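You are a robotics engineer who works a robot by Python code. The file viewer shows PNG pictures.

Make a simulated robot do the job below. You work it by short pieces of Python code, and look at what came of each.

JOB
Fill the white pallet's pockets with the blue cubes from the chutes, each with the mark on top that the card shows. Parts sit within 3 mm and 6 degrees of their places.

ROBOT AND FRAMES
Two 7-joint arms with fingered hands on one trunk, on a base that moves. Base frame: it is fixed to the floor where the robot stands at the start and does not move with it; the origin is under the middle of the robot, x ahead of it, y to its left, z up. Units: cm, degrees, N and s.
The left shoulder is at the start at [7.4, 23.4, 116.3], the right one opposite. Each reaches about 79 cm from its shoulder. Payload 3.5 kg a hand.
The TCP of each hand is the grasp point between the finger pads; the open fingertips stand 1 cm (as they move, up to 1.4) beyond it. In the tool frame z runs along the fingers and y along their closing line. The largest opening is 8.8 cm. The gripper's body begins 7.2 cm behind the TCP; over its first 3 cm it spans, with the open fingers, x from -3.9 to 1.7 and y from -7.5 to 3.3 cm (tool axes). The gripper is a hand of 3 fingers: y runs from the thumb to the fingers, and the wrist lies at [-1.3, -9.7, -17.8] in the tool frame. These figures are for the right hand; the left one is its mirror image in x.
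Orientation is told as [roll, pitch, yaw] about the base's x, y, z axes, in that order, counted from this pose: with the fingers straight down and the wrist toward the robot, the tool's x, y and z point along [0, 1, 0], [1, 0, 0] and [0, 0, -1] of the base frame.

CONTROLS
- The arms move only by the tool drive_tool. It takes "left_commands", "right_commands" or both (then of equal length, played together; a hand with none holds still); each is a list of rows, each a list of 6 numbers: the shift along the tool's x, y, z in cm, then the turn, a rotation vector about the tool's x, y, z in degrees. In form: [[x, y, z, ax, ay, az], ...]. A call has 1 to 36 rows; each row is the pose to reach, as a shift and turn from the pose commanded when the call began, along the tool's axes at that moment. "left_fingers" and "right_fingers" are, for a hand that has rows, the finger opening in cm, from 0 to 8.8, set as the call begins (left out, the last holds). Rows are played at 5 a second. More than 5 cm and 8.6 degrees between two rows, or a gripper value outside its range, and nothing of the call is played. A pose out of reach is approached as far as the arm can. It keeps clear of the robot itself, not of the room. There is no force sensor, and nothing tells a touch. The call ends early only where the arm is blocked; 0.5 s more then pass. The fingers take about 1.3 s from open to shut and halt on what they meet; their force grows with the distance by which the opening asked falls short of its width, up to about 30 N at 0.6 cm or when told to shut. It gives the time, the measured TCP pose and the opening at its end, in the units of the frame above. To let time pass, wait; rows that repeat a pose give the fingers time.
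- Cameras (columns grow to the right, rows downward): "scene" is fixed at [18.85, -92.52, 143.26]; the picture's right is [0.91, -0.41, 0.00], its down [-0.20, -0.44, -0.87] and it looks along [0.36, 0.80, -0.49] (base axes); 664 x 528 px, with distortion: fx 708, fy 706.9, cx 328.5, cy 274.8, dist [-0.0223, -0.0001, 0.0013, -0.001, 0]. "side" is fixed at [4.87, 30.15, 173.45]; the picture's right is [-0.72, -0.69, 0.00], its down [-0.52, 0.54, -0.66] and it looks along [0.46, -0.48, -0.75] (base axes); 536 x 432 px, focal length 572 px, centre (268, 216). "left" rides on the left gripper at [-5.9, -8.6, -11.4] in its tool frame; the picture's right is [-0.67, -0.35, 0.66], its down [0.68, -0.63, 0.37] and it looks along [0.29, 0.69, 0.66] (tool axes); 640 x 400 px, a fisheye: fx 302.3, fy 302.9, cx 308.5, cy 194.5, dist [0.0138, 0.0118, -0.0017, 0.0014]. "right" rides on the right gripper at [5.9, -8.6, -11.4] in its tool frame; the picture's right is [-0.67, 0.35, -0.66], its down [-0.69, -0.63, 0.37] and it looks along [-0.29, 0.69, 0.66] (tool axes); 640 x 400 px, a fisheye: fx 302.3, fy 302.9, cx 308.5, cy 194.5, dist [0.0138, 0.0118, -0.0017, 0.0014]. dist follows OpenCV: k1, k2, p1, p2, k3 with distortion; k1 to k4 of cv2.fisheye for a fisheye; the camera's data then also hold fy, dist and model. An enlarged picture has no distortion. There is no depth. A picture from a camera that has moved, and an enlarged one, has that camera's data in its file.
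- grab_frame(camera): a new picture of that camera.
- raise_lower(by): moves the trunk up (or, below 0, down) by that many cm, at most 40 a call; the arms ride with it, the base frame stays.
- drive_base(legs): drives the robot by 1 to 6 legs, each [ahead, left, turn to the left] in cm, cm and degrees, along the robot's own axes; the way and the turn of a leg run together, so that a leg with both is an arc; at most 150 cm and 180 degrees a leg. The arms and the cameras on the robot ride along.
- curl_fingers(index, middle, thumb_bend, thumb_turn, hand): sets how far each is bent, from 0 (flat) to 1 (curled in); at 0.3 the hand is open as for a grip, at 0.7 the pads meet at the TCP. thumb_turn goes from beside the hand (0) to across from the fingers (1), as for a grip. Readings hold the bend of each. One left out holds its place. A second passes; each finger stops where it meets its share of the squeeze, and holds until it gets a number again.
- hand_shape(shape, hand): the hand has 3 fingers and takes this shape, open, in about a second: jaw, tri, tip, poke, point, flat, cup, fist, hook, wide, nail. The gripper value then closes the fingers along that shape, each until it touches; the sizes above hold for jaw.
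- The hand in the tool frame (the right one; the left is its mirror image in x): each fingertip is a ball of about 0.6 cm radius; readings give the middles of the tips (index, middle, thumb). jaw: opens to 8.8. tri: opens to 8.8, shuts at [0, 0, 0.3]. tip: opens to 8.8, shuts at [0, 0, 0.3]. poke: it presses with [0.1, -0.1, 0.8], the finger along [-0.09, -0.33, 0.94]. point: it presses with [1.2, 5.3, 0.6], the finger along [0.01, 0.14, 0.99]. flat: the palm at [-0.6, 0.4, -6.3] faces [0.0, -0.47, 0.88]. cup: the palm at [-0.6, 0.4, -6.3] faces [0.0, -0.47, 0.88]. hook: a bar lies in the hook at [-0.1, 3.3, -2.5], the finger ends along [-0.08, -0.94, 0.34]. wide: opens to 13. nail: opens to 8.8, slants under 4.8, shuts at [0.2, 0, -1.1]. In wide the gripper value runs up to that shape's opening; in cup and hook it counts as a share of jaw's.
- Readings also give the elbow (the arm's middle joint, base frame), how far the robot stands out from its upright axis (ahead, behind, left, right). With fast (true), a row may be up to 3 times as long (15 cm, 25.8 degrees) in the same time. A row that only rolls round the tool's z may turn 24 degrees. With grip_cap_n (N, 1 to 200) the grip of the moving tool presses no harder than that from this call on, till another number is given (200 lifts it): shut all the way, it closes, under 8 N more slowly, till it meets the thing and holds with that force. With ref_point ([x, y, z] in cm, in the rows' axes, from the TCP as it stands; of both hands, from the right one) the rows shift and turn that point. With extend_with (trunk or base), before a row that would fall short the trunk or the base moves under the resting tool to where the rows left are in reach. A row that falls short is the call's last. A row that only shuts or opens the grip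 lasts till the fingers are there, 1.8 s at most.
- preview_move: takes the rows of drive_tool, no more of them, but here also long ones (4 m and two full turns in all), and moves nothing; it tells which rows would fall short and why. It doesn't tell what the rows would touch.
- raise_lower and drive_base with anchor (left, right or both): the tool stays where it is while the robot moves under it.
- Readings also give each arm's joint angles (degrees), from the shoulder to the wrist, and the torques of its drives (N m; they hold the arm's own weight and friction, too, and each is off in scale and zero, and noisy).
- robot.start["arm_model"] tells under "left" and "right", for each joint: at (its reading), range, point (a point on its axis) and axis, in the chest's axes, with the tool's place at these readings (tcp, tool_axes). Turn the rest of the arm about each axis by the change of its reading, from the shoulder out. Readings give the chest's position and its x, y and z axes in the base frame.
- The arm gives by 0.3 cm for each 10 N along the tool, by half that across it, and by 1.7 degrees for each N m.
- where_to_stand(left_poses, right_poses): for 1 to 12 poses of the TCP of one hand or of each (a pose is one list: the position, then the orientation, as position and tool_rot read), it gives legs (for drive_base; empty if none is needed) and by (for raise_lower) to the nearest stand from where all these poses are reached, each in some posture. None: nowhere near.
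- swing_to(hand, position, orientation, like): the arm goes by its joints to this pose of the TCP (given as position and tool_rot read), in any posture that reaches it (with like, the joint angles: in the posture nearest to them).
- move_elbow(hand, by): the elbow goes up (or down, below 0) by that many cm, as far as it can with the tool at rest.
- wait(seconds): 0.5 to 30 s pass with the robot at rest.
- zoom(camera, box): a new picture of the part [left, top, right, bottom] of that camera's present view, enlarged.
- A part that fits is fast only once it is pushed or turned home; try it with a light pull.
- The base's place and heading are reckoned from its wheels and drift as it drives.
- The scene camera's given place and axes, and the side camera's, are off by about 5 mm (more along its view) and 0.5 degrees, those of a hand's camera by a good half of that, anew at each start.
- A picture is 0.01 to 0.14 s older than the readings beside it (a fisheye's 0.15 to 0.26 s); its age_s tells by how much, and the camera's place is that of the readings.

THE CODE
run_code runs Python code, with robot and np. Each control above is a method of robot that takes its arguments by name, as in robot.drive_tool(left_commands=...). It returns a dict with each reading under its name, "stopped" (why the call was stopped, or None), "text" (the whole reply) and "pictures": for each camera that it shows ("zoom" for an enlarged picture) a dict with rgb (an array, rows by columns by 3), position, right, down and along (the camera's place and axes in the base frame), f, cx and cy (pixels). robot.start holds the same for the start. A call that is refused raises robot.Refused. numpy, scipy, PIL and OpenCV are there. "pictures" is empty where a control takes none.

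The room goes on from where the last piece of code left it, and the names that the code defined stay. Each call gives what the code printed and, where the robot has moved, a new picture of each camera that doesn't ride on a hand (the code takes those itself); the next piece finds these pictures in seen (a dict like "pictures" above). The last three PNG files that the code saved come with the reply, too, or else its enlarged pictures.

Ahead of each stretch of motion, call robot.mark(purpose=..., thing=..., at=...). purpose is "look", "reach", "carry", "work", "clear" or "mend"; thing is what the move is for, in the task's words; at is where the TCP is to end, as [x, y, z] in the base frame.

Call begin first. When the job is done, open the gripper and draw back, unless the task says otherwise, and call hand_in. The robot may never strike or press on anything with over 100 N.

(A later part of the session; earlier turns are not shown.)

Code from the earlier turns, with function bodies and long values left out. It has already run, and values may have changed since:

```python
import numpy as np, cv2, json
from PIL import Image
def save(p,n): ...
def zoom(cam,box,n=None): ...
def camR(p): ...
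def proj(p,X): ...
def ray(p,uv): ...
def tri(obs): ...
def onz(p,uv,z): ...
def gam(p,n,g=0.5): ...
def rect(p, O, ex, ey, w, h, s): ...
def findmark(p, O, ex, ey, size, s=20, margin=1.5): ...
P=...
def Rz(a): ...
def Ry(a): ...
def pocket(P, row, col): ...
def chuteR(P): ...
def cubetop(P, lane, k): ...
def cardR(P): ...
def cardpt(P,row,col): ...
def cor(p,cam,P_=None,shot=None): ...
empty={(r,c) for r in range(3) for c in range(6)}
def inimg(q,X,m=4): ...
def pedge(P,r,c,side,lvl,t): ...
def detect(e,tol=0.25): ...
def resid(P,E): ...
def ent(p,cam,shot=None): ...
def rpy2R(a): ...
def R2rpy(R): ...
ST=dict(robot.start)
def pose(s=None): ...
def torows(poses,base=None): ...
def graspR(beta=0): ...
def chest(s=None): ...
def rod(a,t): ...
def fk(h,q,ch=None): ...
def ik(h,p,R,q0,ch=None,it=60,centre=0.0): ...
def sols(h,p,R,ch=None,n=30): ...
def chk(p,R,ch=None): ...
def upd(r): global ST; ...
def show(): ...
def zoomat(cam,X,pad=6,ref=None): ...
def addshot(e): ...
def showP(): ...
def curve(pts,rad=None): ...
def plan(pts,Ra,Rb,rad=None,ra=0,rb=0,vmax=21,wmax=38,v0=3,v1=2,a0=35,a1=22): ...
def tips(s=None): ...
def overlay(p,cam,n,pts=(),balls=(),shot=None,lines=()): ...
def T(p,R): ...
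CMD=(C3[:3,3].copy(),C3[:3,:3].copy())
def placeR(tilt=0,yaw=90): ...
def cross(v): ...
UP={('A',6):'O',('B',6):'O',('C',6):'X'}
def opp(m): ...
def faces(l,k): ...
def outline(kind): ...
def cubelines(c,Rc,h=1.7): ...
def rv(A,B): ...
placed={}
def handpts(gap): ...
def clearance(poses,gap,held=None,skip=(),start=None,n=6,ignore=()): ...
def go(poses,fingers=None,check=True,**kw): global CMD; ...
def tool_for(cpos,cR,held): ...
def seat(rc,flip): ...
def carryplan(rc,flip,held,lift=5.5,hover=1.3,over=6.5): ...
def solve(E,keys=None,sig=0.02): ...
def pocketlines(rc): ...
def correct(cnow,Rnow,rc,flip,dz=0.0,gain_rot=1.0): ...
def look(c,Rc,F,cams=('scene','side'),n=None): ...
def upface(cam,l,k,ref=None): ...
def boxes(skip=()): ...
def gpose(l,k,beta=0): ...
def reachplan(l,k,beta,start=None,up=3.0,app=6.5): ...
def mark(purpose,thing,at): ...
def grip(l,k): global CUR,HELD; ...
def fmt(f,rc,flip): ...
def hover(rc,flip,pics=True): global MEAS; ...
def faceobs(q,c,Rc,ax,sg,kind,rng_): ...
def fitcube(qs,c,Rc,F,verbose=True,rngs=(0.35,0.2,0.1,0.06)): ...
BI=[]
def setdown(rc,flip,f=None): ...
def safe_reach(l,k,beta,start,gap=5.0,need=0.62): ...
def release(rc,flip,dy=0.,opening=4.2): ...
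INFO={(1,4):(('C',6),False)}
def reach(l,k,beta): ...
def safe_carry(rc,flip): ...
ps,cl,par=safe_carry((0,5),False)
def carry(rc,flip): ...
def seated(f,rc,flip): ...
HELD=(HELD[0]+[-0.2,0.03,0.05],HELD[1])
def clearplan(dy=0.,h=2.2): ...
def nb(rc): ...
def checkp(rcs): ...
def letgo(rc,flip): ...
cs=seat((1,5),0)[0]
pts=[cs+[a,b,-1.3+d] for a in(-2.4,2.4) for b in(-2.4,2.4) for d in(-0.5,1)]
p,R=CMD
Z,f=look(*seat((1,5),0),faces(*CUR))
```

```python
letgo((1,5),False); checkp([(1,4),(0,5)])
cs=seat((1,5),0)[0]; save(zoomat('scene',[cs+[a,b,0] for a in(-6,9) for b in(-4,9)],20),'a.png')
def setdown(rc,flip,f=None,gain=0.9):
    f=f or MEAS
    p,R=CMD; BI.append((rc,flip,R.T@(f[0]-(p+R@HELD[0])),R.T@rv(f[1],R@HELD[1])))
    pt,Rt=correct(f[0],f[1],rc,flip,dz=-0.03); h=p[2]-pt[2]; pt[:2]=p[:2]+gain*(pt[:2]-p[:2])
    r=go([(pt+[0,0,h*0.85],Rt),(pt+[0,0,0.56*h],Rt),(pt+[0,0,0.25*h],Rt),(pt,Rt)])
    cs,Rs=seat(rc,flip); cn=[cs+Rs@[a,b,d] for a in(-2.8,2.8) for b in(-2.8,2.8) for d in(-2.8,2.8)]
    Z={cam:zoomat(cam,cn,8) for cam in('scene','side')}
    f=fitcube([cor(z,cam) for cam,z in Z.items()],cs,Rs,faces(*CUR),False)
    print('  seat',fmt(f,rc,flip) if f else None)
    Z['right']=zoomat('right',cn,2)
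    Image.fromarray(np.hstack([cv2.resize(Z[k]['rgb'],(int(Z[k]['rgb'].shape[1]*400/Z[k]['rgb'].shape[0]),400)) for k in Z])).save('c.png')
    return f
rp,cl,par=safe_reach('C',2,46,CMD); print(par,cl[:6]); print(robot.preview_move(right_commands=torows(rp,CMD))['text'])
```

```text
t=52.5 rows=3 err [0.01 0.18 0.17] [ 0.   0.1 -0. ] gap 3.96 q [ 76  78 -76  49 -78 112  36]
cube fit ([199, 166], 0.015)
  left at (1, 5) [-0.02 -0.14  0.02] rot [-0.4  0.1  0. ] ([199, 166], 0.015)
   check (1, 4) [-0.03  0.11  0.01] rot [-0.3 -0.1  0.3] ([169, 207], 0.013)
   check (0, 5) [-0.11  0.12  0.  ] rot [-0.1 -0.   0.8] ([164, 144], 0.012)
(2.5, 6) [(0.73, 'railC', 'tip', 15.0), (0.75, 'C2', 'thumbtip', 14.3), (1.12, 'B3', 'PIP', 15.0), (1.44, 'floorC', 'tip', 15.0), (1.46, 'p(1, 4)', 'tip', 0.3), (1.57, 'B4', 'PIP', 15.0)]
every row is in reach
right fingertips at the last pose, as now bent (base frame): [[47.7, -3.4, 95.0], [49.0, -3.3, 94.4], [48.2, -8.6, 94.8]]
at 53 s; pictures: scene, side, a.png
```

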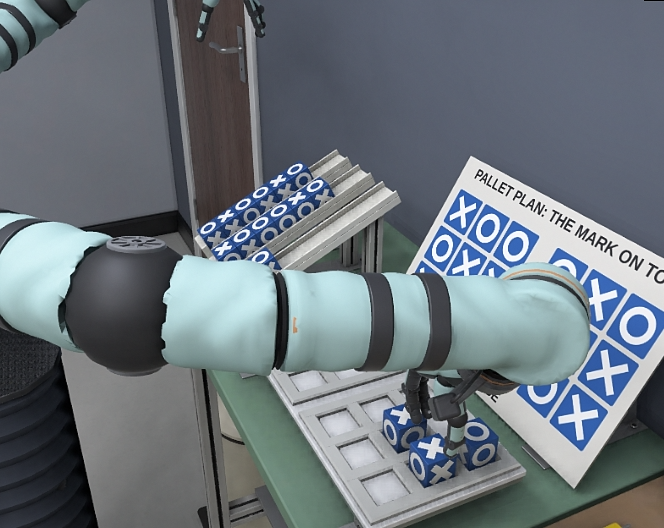

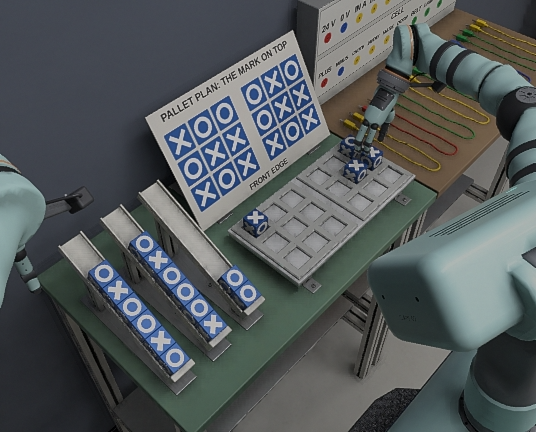

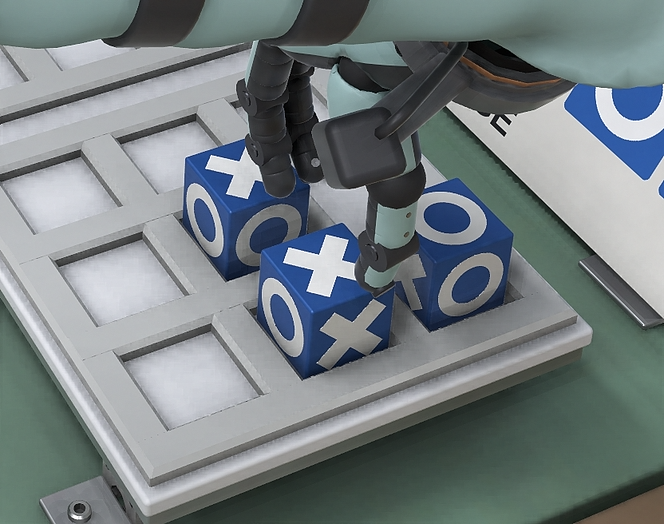

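```python
placed[(1,4)]=seat((1,4),0)[0]+[-0.03,0.11,0]
def release(rc,flip,dy=0.,opening=4.2):
    p,R=CMD; s=Rz(P['pyaw'])@[0,dy,0]; h=2.8 if flip else 2.3
    cp=([(p+0.5*s,R)] if abs(dy)>0.1 else [])+[(p+(0.5*s if abs(dy)>0.1 else 0),R),(p+s+[0,0,0.6],R),(p+s+[0,0,h],R)]
    mark('clear','blue cube in its pocket',cp[-1][0]); go(cp,opening,check=False)
    cs,Rs=seat(rc,flip); cn=[cs+Rs@[a,b,d] for a in(-2.6,2.6) for b in(-2.6,2.6) for d in(-2.6,2.6)]
    f=fitcube([cor(zoomat(cam,cn,8),cam) for cam in('scene','side')],cs,Rs,faces(*CUR),False); print('  left at',rc,fmt(f,rc,flip) if f else None)
    placed[rc]=f[0] if f and np.linalg.norm(f[0]-cs)<0.3 else cs; empty.discard(rc); INFO[rc]=(CUR,flip)
def letgo(rc,flip):
    L,Rr=nb(rc); ft=np.array(ST['right_fingertips']); off=((ft[0,1]+ft[1,1])/2+ft[2,1])/2
    dy=off+(-0.06 if L else 0)+(0.06 if Rr else 0); print('  off',round(off,2),L,Rr)
    release(rc,flip,dy if (L or Rr) else 0.,3.75 if (L or Rr) else 4.3)
def gpose(l,k,beta=0):
    R=chuteR(P); G=graspR(beta); c=cubetop(P,l,k)-1.7*R[:,2]
    if beta>20: tipc=c+R@[0.5,0.05,0.72]
    else: tipc=c+R@[0,0.03,0.95]+G@[0.1,0,0]
    return tipc-G@[0,0,0.3],G
def take(l,k,beta):
    global HELD
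    reach(l,k,beta); z,zs=grip(l,k)
    HELD=(HELD[0]+[-0.15,0.12,0.08],HELD[1])
    Image.fromarray(np.hstack([cv2.resize(a['rgb'],(int(a['rgb'].shape[1]*400/a['rgb'].shape[0]),400)) for a in(z,zs)])).save('g.png')
    assert 2.5<ST['right_finger_gap']<3.5
take('C',2,47)
f=carry((1,2),True)
pt,Rt=correct(f[0],f[1],(1,2),True); print(clearance([(pt,Rt)],4.3,None,n=4))
```

```text
reach C 2 (2.5, 6) [(0.68, 'railC', 'tip', 15.0), (0.8, 'C2', 'thumbtip', 15.0), (1.17, 'B3', 'PIP', 15.0)]
t=56.7 rows=15 err [-0.06  0.11  0.24] [-0.1  0.1  0.2] gap 4.92 q [ 86  46 -74  78 -76  84 113]
  tips [[0.22, 3.29, 1.35], [1.1, 3.26, 0.22], [0.57, -3.03, 1.03]]
t 58.0 gap 2.94 [[0.59, 1.9, 0.27], [-0.86, 1.87, 0.44], [-0.04, -2.31, 0.18]]
cube fit ([106], 0.003)
cube in chute [-0.08 -0.07 -0.21] [-0.04  0.11  0.06]
held [-0.15 -0.28  1.45]
carry ('C', 2) -> (1, 2) (5, 6) [(0.7, 'pallet', 'cube', 13.0), (2.15, 'pallet', 'tip', 13.0), (3.73, 'p(0, 0)', 'cube', 8.7), (6.33, 'p(0, 0)', 'tip', 8.7)]
t=61.8 rows=13 err [0.07 0.01 0.1 ] [0.1 0.3 0.2] gap 2.79 q [ 53  97 -62 119 -64  21  80]
  scene [0.03 0.14 1.43] rot [ 0.5  2.5 -0.8] ([152], 0.007)
  side [-0.17  0.4   1.71] rot [ 0.5  2.4 -0.6] ([80], 0.012)
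  right [-0.11  0.08  1.28] rot [ 0.7  2.5 -0.7] ([140], 0.006)
  right reg 29 [0.03 0.16 1.42] rot [ 0.6  2.4 -0.7] ([140], 0.006)
  USED ['scene', 'side'] [0.03 0.16 1.41] rot [ 0.6  2.2 -0.6] ([151, 81], 0.015)
[(0.64, 'pallet', 'tip', 1.0), (4.92, 'table', 'tip', 1.0), (6.43, 'p(0, 0)', 'tip', 0.3), (7.51, 'p(1, 4)', 'IP', 1.0)]
at 62 s; pictures: scene, side, g.png, a.png, b.png
```

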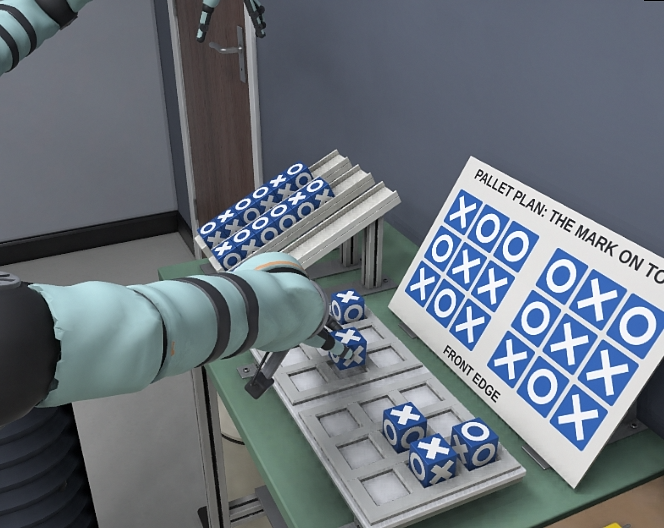

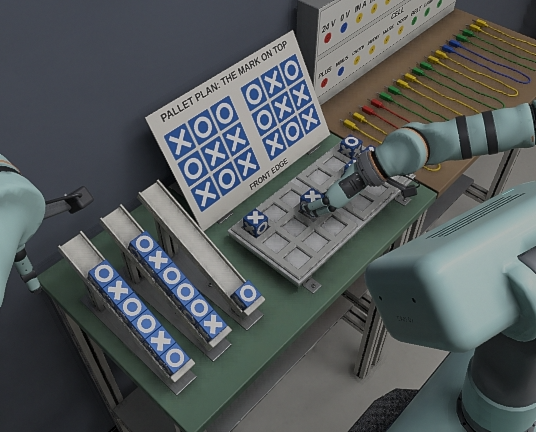

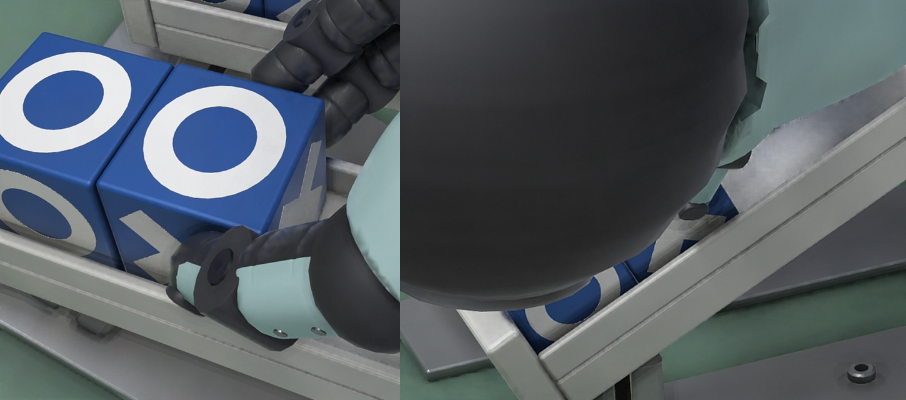

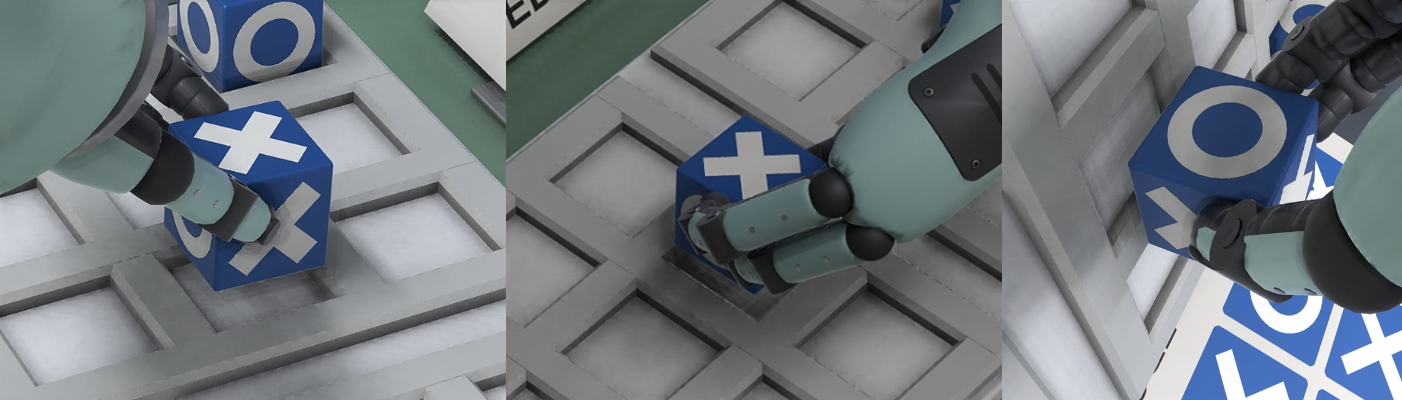

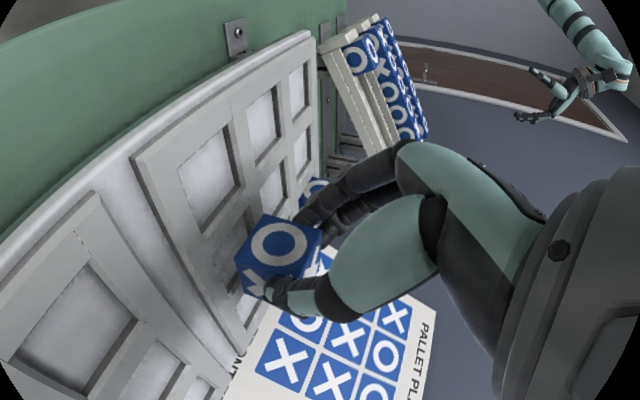

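```python
f=setdown((1,2),True); assert seated(f,(1,2),True)
letgo((1,2),True)
take('B',6,0)
im,z,ang=upface('right','C',1); print(ang); Image.fromarray(im).save('a.png')
```

```text
t=63.1 rows=4 err [0.11 0.22 0.03] [0.1 0.2 0.1] gap 2.79 q [ 50  96 -62 120 -63  17  77]
  seat [0.   0.09 0.01] rot [-0.3 -0.2  0.3] ([141, 81], 0.015)
  off -0.19 False False
t=64.9 rows=3 err [-0.12  0.06 -0.02] [0.  0.2 0. ] gap 4.29 q [ 52  99 -60 121 -62  19  79]
  left at (1, 2) [0.   0.08 0.01] rot [-0.3  0.2  0.5] ([163, 70], 0.011)
reach B 6 (2.5, 6) [(0.82, 'B6', 'thumbtip', 13.0), (1.2, 'B5', 'tip', 12.0), (1.38, 'railB', 'tip', 13.0)]
t=68.5 rows=13 err [-0.08  0.06  0.05] [-0.   0.2 -0.2] gap 4.84 q [  94   40  -72   83 -104   55  128]
  tips [[-0.67, 3.13, 0.91], [0.87, 3.24, 1.01], [-0.1, -2.98, 1.05]]
t 69.8 gap 2.92 [[0.55, 1.79, 0.26], [-0.94, 1.89, 0.31], [0.03, -2.33, 0.38]]
cube fit ([102], 0.008)
cube in chute [-0.05 -0.19 -0.07] [ 0.17 -0.35 -0.67]
held [ 0.11 -0.29  1.38]
Traceback (most recent call last):
  File "code49", line 5, in <module>
    im,z,ang=upface('right','C',1); print(ang); Image.fromarray(im).save('a.png')
             ~~~~~~^^^^^^^^^^^^^^^
  File "code28", line 4, in upface
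    z=zoomat(cam,[c+R@[d,a,b] for d in(-1.8,2) for a in(-2,2) for b in(-2,2)],4,ref); q=cor(z,cam)
  File "code15", line 6, in zoomat
    return zoom(cam,[int(round(v)) for v in b])
  File "code3", line 3, in zoom
    p=robot.zoom(camera=cam,box=box)['pictures']['zoom']
      ~~~~~~~~~~^^^^^^^^^^^^^^^^^^^^
Refused: -10 is not a number from 0 to 640
at 70 s; pictures: scene, side, c.png, g.png
```

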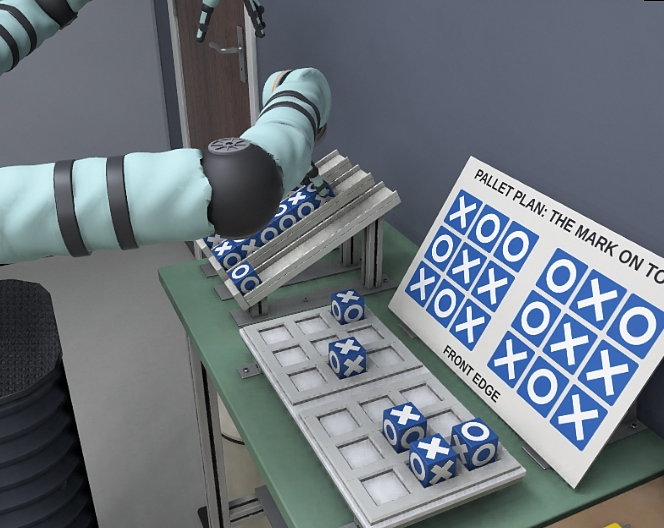

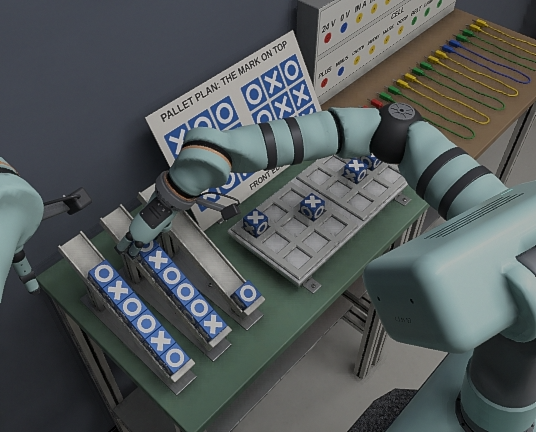

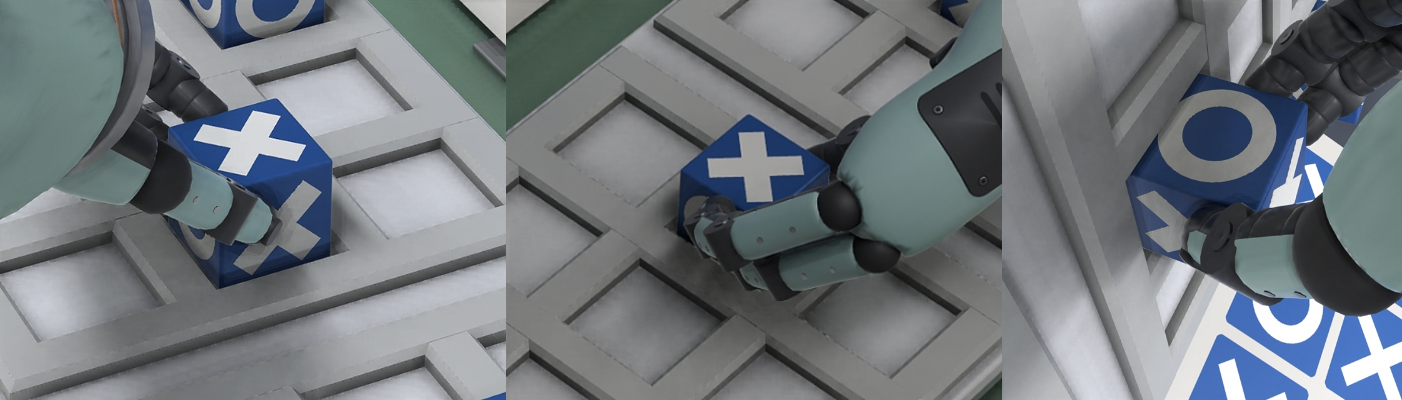

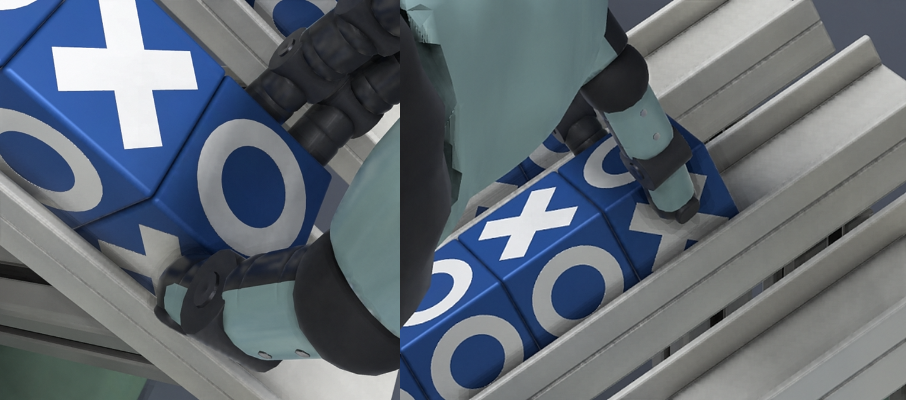

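```python
f=carry((0,1),False)
def peek(items):
    ims=[]
    for cam,l,k in items:
        try: im,z,ang=upface(cam,l,k); print('  peek',cam,l,k,ang); ims.append(im)
        except Exception as e: print('  peek',cam,l,k,'not in view')
    if ims: Image.fromarray(np.hstack(ims)).save('u.png')
peek([('right','C',1),('left','B',5)])
```

```text
carry ('B', 6) -> (0, 1) (5, 6) [(0.7, 'pallet', 'cube', 11.0), (0.82, 'p(0, 0)', 'tip', 11.0), (1.38, 'p(0, 0)', 'cube', 8.7), (1.88, 'railC', 'cube', 4.7)]
t=73.1 rows=11 err [ 0.05  0.   -0.06] [-0.1 -0.1  0. ] gap 2.72 q [ 80  65 -70  75 -78  85  84]
  scene [-0.02  0.08  1.42] rot [-0.6 -0.1 -0.3] ([173], 0.004)
  side [-0.   -0.02  1.3 ] rot [-0.5 -0.  -0.3] ([168], 0.007)
  right [ 0.07 -0.07  1.45] rot [-0.6 -0.2 -0.5] ([155], 0.004)
  right reg 16 [ 0.01 -0.03  1.42] rot [-0.6 -0.2 -0.6] ([153], 0.004)
  USED ['scene', 'side'] [-0.06  0.06  1.43] rot [-0.8 -0.3  0.1] ([172, 167], 0.015)
  peek right C 1 16.0
  peek left B 5 3.9
at 73 s; pictures: scene, side, a.png, b.png, u.png
```

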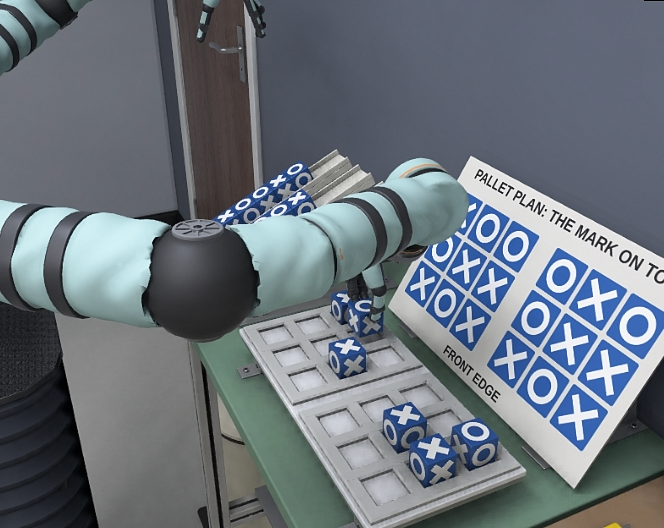

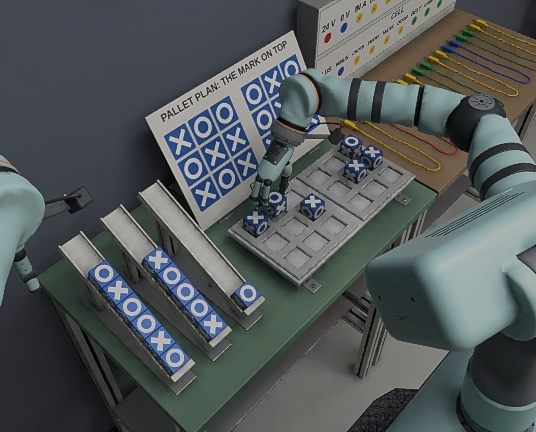

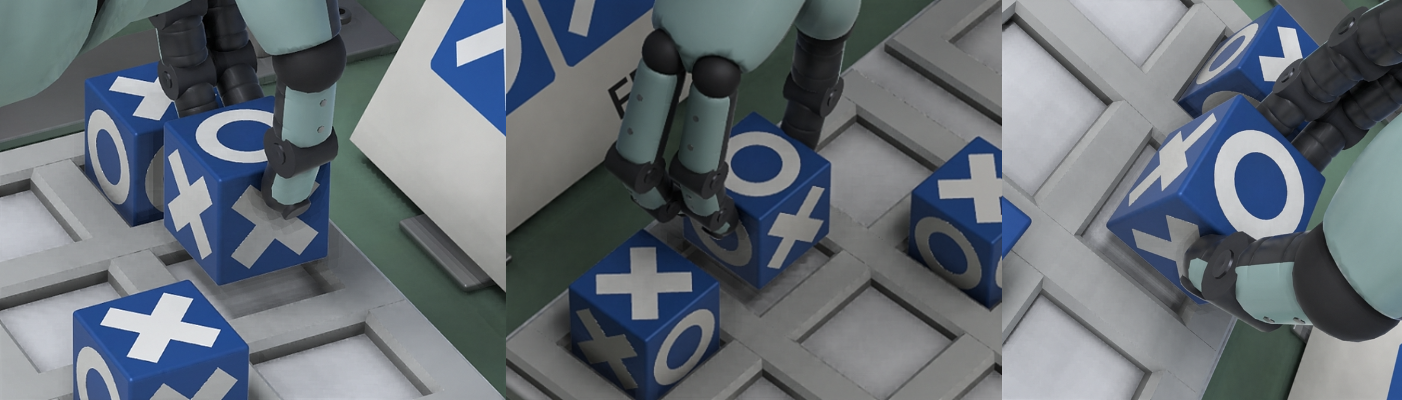

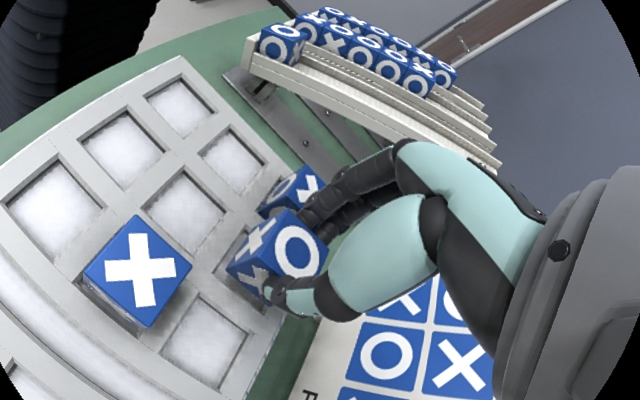

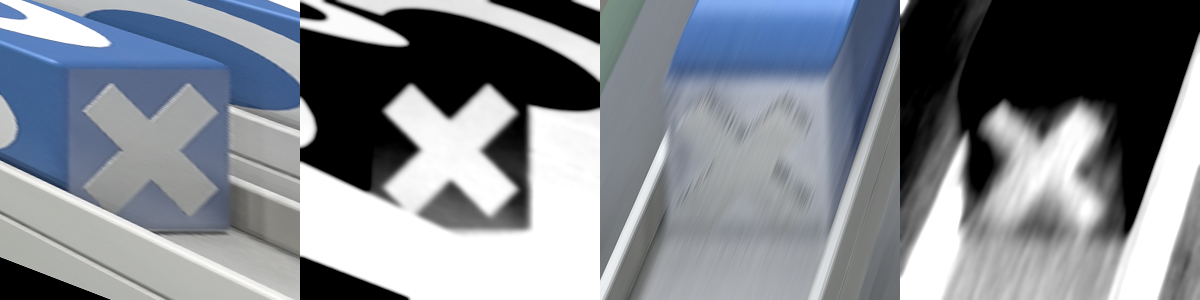

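```python
UP[('C',1)]='X'; UP[('B',5)]='X'
f=setdown((0,1),False); assert seated(f,(0,1),False)
letgo((0,1),False); checkp([(0,0)])
take('C',1,47)
ps,cl,par=safe_carry((2,3),True); print(par,cl[:6]); print(robot.preview_move(right_commands=torows(ps,CMD))['text'])
```

```text
t=74.4 rows=4 err [-0.02 -0.08  0.26] [ 0.1 -0.2  0.1] gap 2.73 q [ 78  64 -69  74 -78  84  83]
  seat [-0.04  0.04  0.28] rot [-0.  -0.2  1.3] ([173, 167], 0.015)
Traceback (most recent call last):
  File "code51", line 3, in <module>
    f=setdown((0,1),False); assert seated(f,(0,1),False)
                                   ~~~~~~^^^^^^^^^^^^^^^
AssertionError
at 74 s; pictures: scene, side, c.png
```

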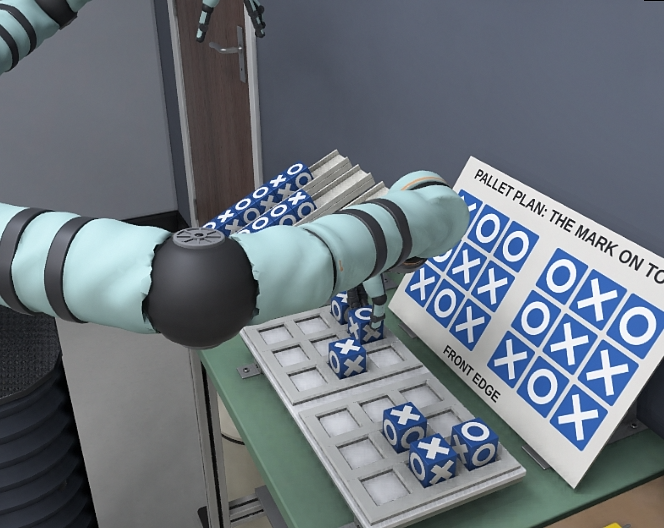

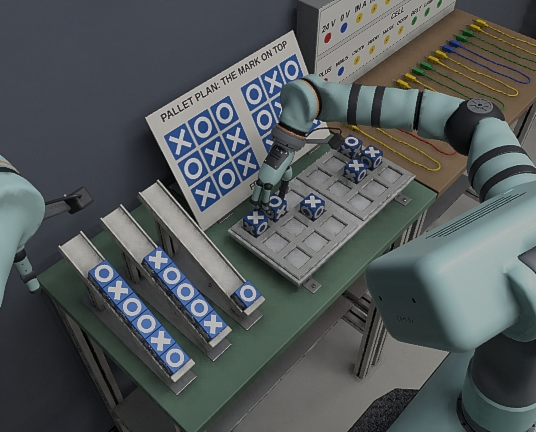

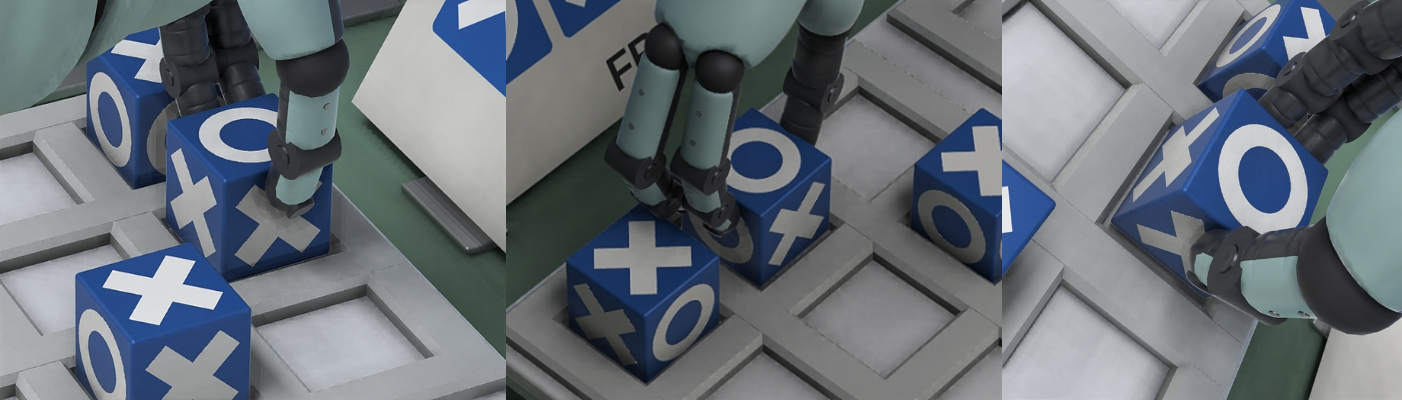

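```python
checkp([(0,0)]); print(ST['right_fingertips'])
cs=seat((0,1),0)[0]; pts=[cs+[a,3.0+b,2.2+d] for a in(-2,2) for b in(-1.5,1.5) for d in(-1.5,2)]
Za,Zb=zoomat('side',pts,1),zoomat('left',pts,2) if inimg(cor(robot.grab_frame(camera='left')['pictures']['left'],'left'),pts) else None
gam(Za,'a.png',0.55)
if Zb: gam(Zb,'b.png',0.6)
Zc_=zoomat('right',pts,2); gam(Zc_,'c.png',0.6)
p,R=pose(); print(p-cs)
```

```text
check (0, 0) [-0.05 -0.01 -0.  ] rot [-0.2 -0.2  0.2] ([107, 211], 0.015)
[[0.55, 1.77, 0.42], [-0.94, 1.89, 0.31], [0.0, -2.26, 0.26]]
[0.   0.03 1.56]
at 74 s; pictures: a.png, c.png
```

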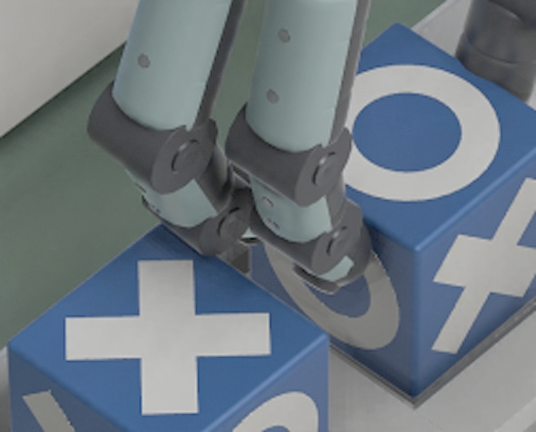

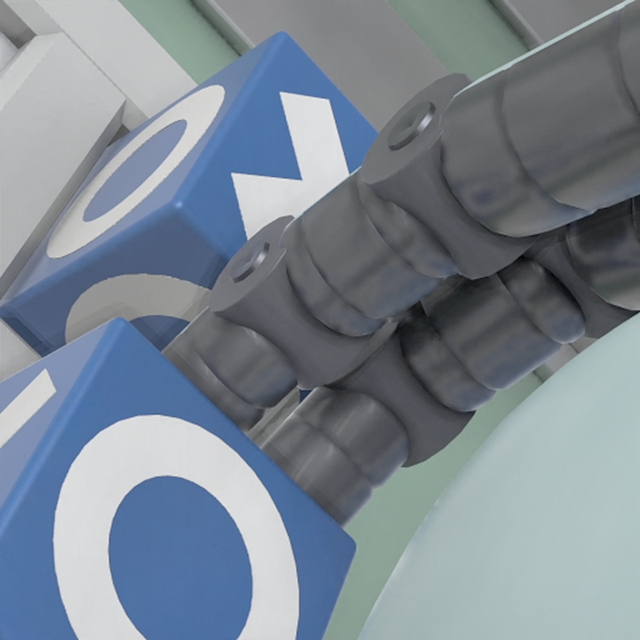

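```python
p,R=pose(); q=cor(Za,'side')
def onx(q,uv,x):
    d=R.T@ray(q,uv); o=R.T@(q['position']-p); return o+d*(x-o[0])/d[0]
X,e=tri([(q,(341,243)),(cor(Zc_,'right'),(250,262))]); print('index DIP',R.T@(X-p),e)
X,e=tri([(q,(329,168)),(cor(Zc_,'right'),(410,127))]); print('index PIP',R.T@(X-p),e)
for x in(-0.25,-0.4,-0.55): print('middle DIP',onx(q,(232,225),x),'PIP',onx(q,(186,157),x))
print('nb edge',R.T@(placed[(0,0)]+[0,-1.7,1.7]-p))
f=hover((0,1),False,pics=False)
print('cube top edge',R.T@(f[0]+[0,1.7,1.7]-p))
```

```text
index DIP [ 1.15  2.71 -0.97] [0.06, 0.06]
index PIP [ 1.35  3.18 -3.07] [0.05, 0.05]
middle DIP [-0.25  3.48 -0.89] PIP [-0.25  4.42 -3.07]
middle DIP [-0.4   3.32 -0.66] PIP [-0.4   4.26 -2.84]
middle DIP [-0.55  3.16 -0.43] PIP [-0.55  4.11 -2.61]
nb edge [ 0.02  3.46 -0.1 ]
  scene [-0.01  0.04  0.29] rot [ 0.1 -0.   0.9] ([174], 0.004)
  side [ 0.02 -0.03  0.16] rot [ 0.3 -0.   1. ] ([168], 0.007)
  right [-0.03  0.02  0.3 ] rot [ 0.3 -0.1  0.5] ([148], 0.004)
  right reg 20 [0.03 0.05 0.31] rot [0.  0.  0.5] ([153], 0.004)
  USED ['scene', 'side'] [-0.03  0.04  0.28] rot [ 0.1 -0.2  1.3] ([174, 167], 0.013)
cube top edge [-0.    1.72 -0.4 ]
at 74 s; pictures: 348_zoom.png, 350_zoom.png, 351_zoom.png
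```

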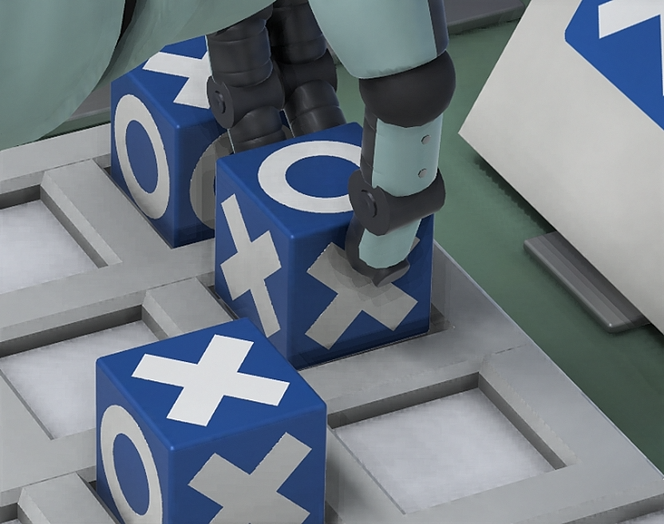

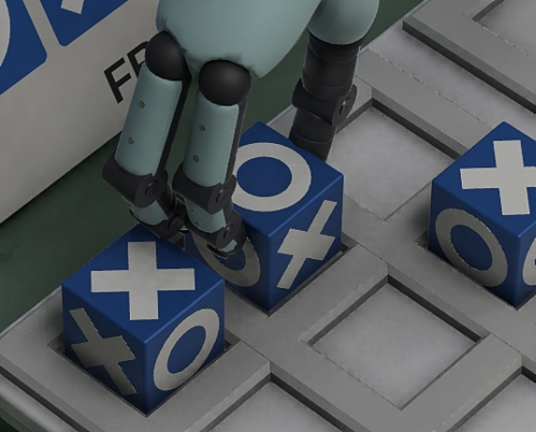

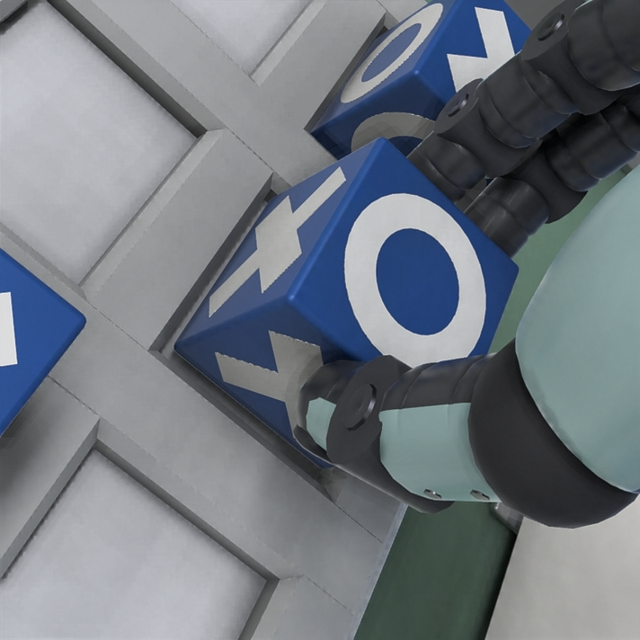

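```python
mark('clear','blue cube in its pocket',CMD[0]+[0,0,2.5])
print(ST['right_bend'])
r=upd(robot.curl_fingers(thumb_bend=0.49,hand='right')); print(ST['time'],ST['right_bend'],ST['right_fingertips'],ST['right_finger_gap'],pose()[0]-CMD[0])
Z,f=look(*seat((0,1),0),faces(*CUR)); print(fmt(f,(0,1),0)); checkp([(0,0)]); save(Z['scene'],'a.png'); gam(Z['side'],'b.png',0.6)
```

```text
[0.58, 0.58, 0.56, 1.0]
75.4 [0.58, 0.58, 0.48, 1.0] [[0.55, 1.77, 0.42], [-0.94, 1.89, 0.31], [-0.18, -3.1, 0.23]] 3.5 [0.02 0.13 0.24]
cube fit ([173, 170], 0.016)
[ 0.07 -0.11  0.  ] rot [-0.2 -0.2  1.2] ([173, 170], 0.016)
   check (0, 0) [-0.04  0.   -0.  ] rot [-0.2 -0.2  0.3] ([121, 211], 0.016)
at 75 s; pictures: scene, side, a.png, b.png
```

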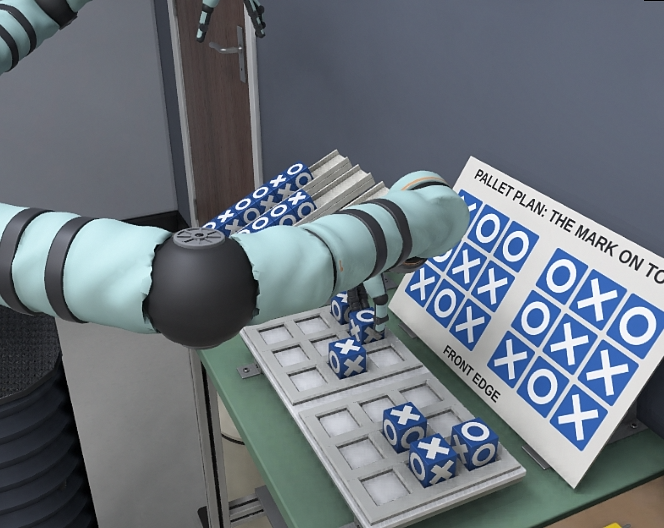

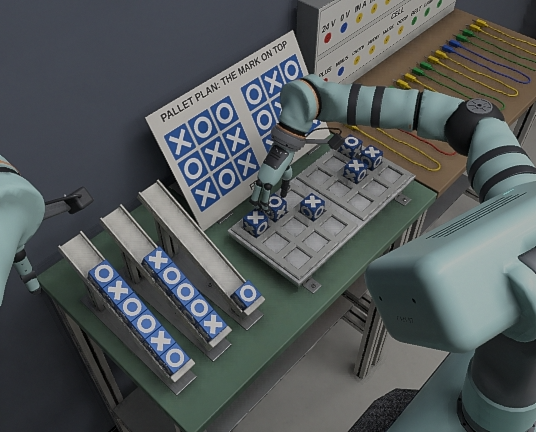

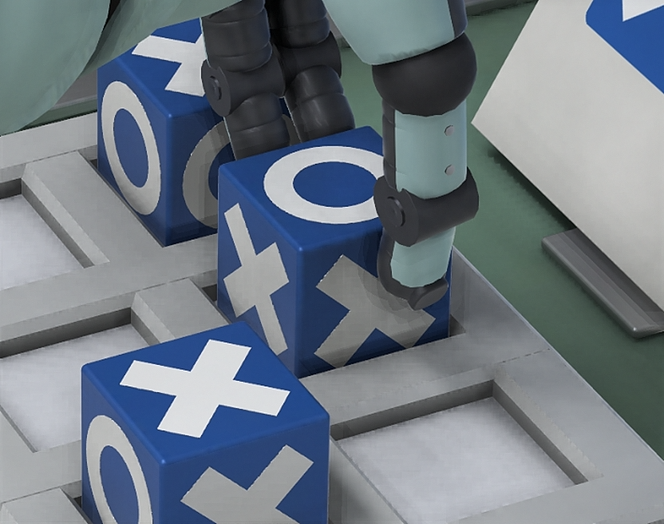

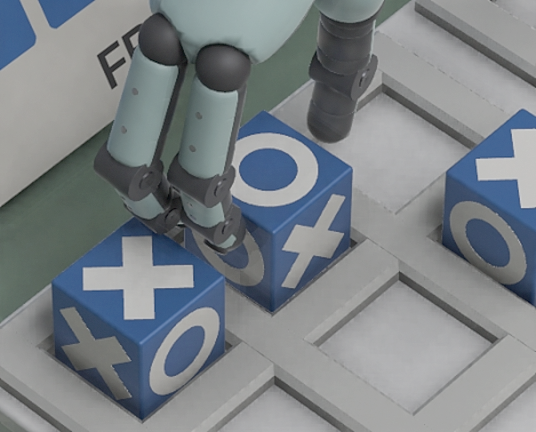

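```python
def handpts(gap):
    o=(max(gap,3.0)-3.0)/2
    S=[('tip',[0.5,2.05+o,0.3],0.6),('tip',[-0.9,2.05+o,0.3],0.6),('thumbtip',[0,-2.25-o,0.2],0.65),('DIP',[0.55,2.75+o*.9,-1.0],0.65),('DIPm',[-1.0,3.3+o*.8,-0.66],0.63),
       ('PIP',[0.7,3.3+o*.6,-3.05],0.75),('PIPm',[-1.1,4.25+o*.5,-2.85],0.78),('IP',[0,-3.03-o*.8,-1.75],0.78),('tMP',[0,-3.3-o*.5,-4.6],1.1),('MCP',[-0.6,2.5,-6],1.9),('cam',[6.2,-9,-12],2.6),('wrist',[-1.3,-9.7,-17.8],6),('body',[-1.2,-4.5,-11],4.2)]
    S+=[('bodyc',[x,y,-7.2],0.1) for x in(-3.9,1.7) for y in(-7.5,-4,0,3.3)]
    return S
def after(rc,flip):
    cs,Rs=seat(rc,flip); cn=[cs+Rs@[a,b,d] for a in(-2.6,2.6) for b in(-2.6,2.6) for d in(-2.6,2.6)]
    f=fitcube([cor(zoomat(cam,cn,8),cam) for cam in('scene','side')],cs,Rs,faces(*CUR),False); print('  left at',rc,fmt(f,rc,flip) if f else None)
    placed[rc]=f[0] if f and np.linalg.norm(f[0]-cs)<0.3 else cs; empty.discard(rc); INFO[rc]=(CUR,flip); return f
p,R=CMD
go([(p+[0,0.08,0.8],R),(p+[0,0.2,2.4],R)],check=False); print(ST['right_fingertips'])
f=after((0,1),False); assert seated(f,(0,1),False)
take('C',1,47)
ps,cl,par=safe_carry((2,5),True); print(par,cl[:6]); print(robot.preview_move(right_commands=torows(ps,CMD))['text'])
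```

```text
t=76.3 rows=2 err [ 0.12 -0.08  0.16] [-0.2 -0.1 -0. ] gap 3.4 q [ 80  65 -69  74 -78  86  84]
[[0.55, 1.77, 0.42], [-0.94, 1.89, 0.31], [-0.07, -3.03, 0.33]]
  left at (0, 1) [ 0.07 -0.11  0.  ] rot [-0.2 -0.   1.3] ([202, 201], 0.015)
reach C 1 (2.5, 6) [(0.65, 'railC', 'tip', 9.0), (0.76, 'B2', 'PIPm', 9.0), (0.8, 'C1', 'tip', 9.0)]
t=79.0 rows=9 err [ 0.13  0.15 -0.12] [-0.   0.1 -0.1] gap 4.89 q [ 82  49 -73  88 -77  78 119]
  tips [[0.18, 3.28, 0.82], [1.17, 3.29, -0.16], [0.54, -3.02, 0.58]]
t 80.3 gap 3.06 [[0.43, 1.91, 0.26], [-0.92, 1.94, 0.28], [0.03, -2.3, 0.17]]
cube fit ([102], 0.003)
cube in chute [-0.1  -0.01 -0.11] [-0.09  0.01  0.04]
held [-0.08 -0.23  1.28]
(5, 6) [(-0.1, 'stopC', 'cube', 0.3), (0.14, 'railC', 'cube', 0.7), (0.24, 'floorC', 'cube', 0.3), (0.68, 'railC', 'tip', 0.3), (0.7, 'pallet', 'cube', 15.0), (1.28, 'stopC', 'tip', 0.3)]
every row is in reach
right fingertips at the last pose, as now bent (base frame): [[43.8, -46.2, 94.0], [44.8, -46.1, 94.9], [44.2, -50.4, 94.4]]
at 80 s; pictures: scene, side, g.png
```

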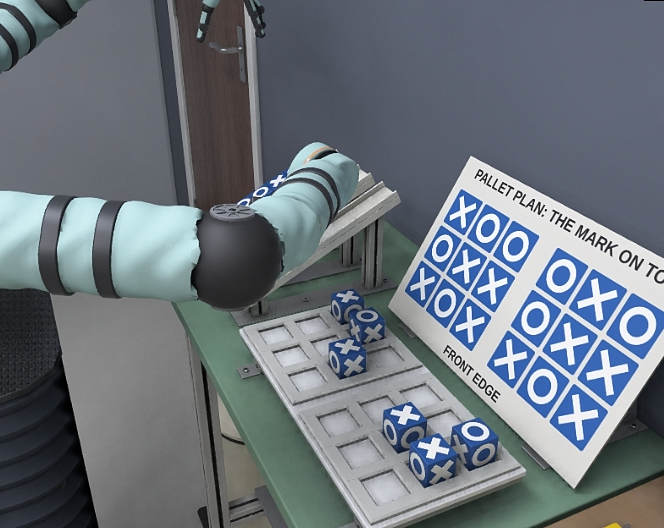

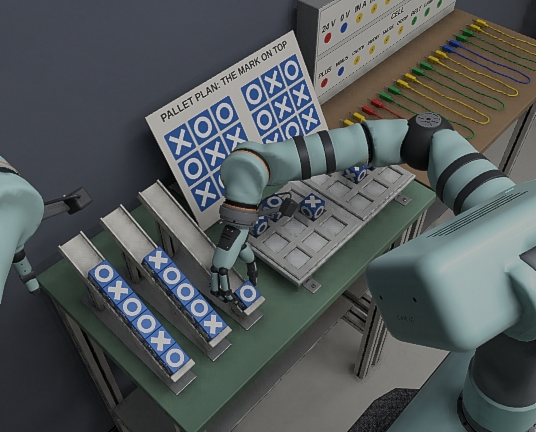

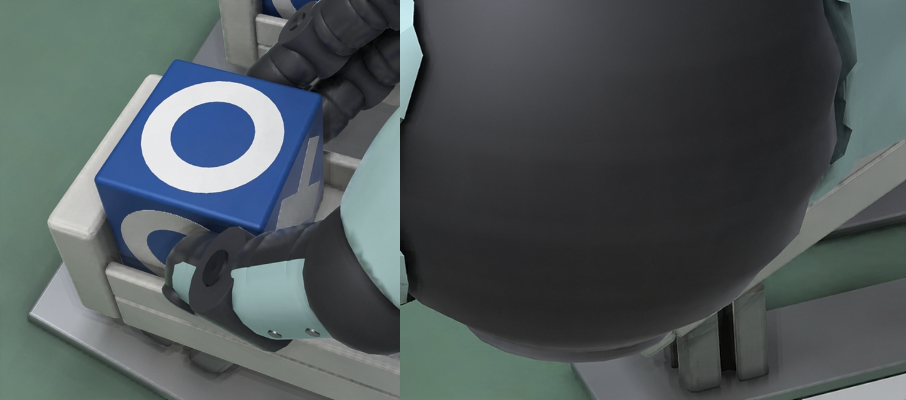

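```python
def carryplan(rc,flip,held,lift=5.5,hover=1.3,over=6.5):
    cs,Rs=seat(rc,flip); pt,Rt=tool_for(cs,Rs,held); R=chuteR(P); p0,R0_=CMD
    a=p0+R@[0.5,0,lift]; b=pt+[0,0,over]
    return plan([p0,a,b,pt+[0,0,hover]],R0_,Rt,rad=[(lift-2.5,8),(9,over-hover-2)],ra=3,rb=3)
HELD=(HELD[0],Ry(2.0)@HELD[1])
f=carry((2,5),True)
pt,Rt=correct(f[0],f[1],(2,5),True); print(clearance([(pt,Rt)],4.3,None,n=4))
```

```text
carry ('C', 1) -> (2, 5) (5, 6) [(0.7, 'pallet', 'cube', 15.0), (1.78, 'p(1, 5)', 'cube', 13.3), (2.03, 'pallet', 'tip', 15.0), (2.29, 'p(1, 4)', 'cube', 12.3)]
t=84.3 rows=15 err [ 0.05 -0.13  0.13] [-0.1  0.2  0.2] gap 2.9 q [ 48 112 -75  97  -9  51   1]
  scene [0.01 0.02 1.42] rot [ 0.5 -0.1 -0.6] ([123], 0.004)
  side [-0.09  0.14  1.54] rot [ 0.3 -0.3 -0.6] ([100], 0.006)
  right [-0.11 -0.12  1.32] rot [ 0.6 -0.2 -0.7] ([145], 0.003)
  right reg 25 [ 0.05 -0.03  1.4 ] rot [ 0.5 -0.3 -0.7] ([145], 0.003)
  USED ['scene', 'side'] [-0.01  0.02  1.42] rot [ 0.4  0.  -0.3] ([123, 101], 0.012)
[(0.59, 'pallet', 'tip', 1.0), (3.24, 'p(1, 4)', 'tip', 0.7), (3.36, 'p(1, 5)', 'tip', 0.7), (4.87, 'table', 'tip', 1.0)]
at 84 s; pictures: scene, side, a.png, b.png
```

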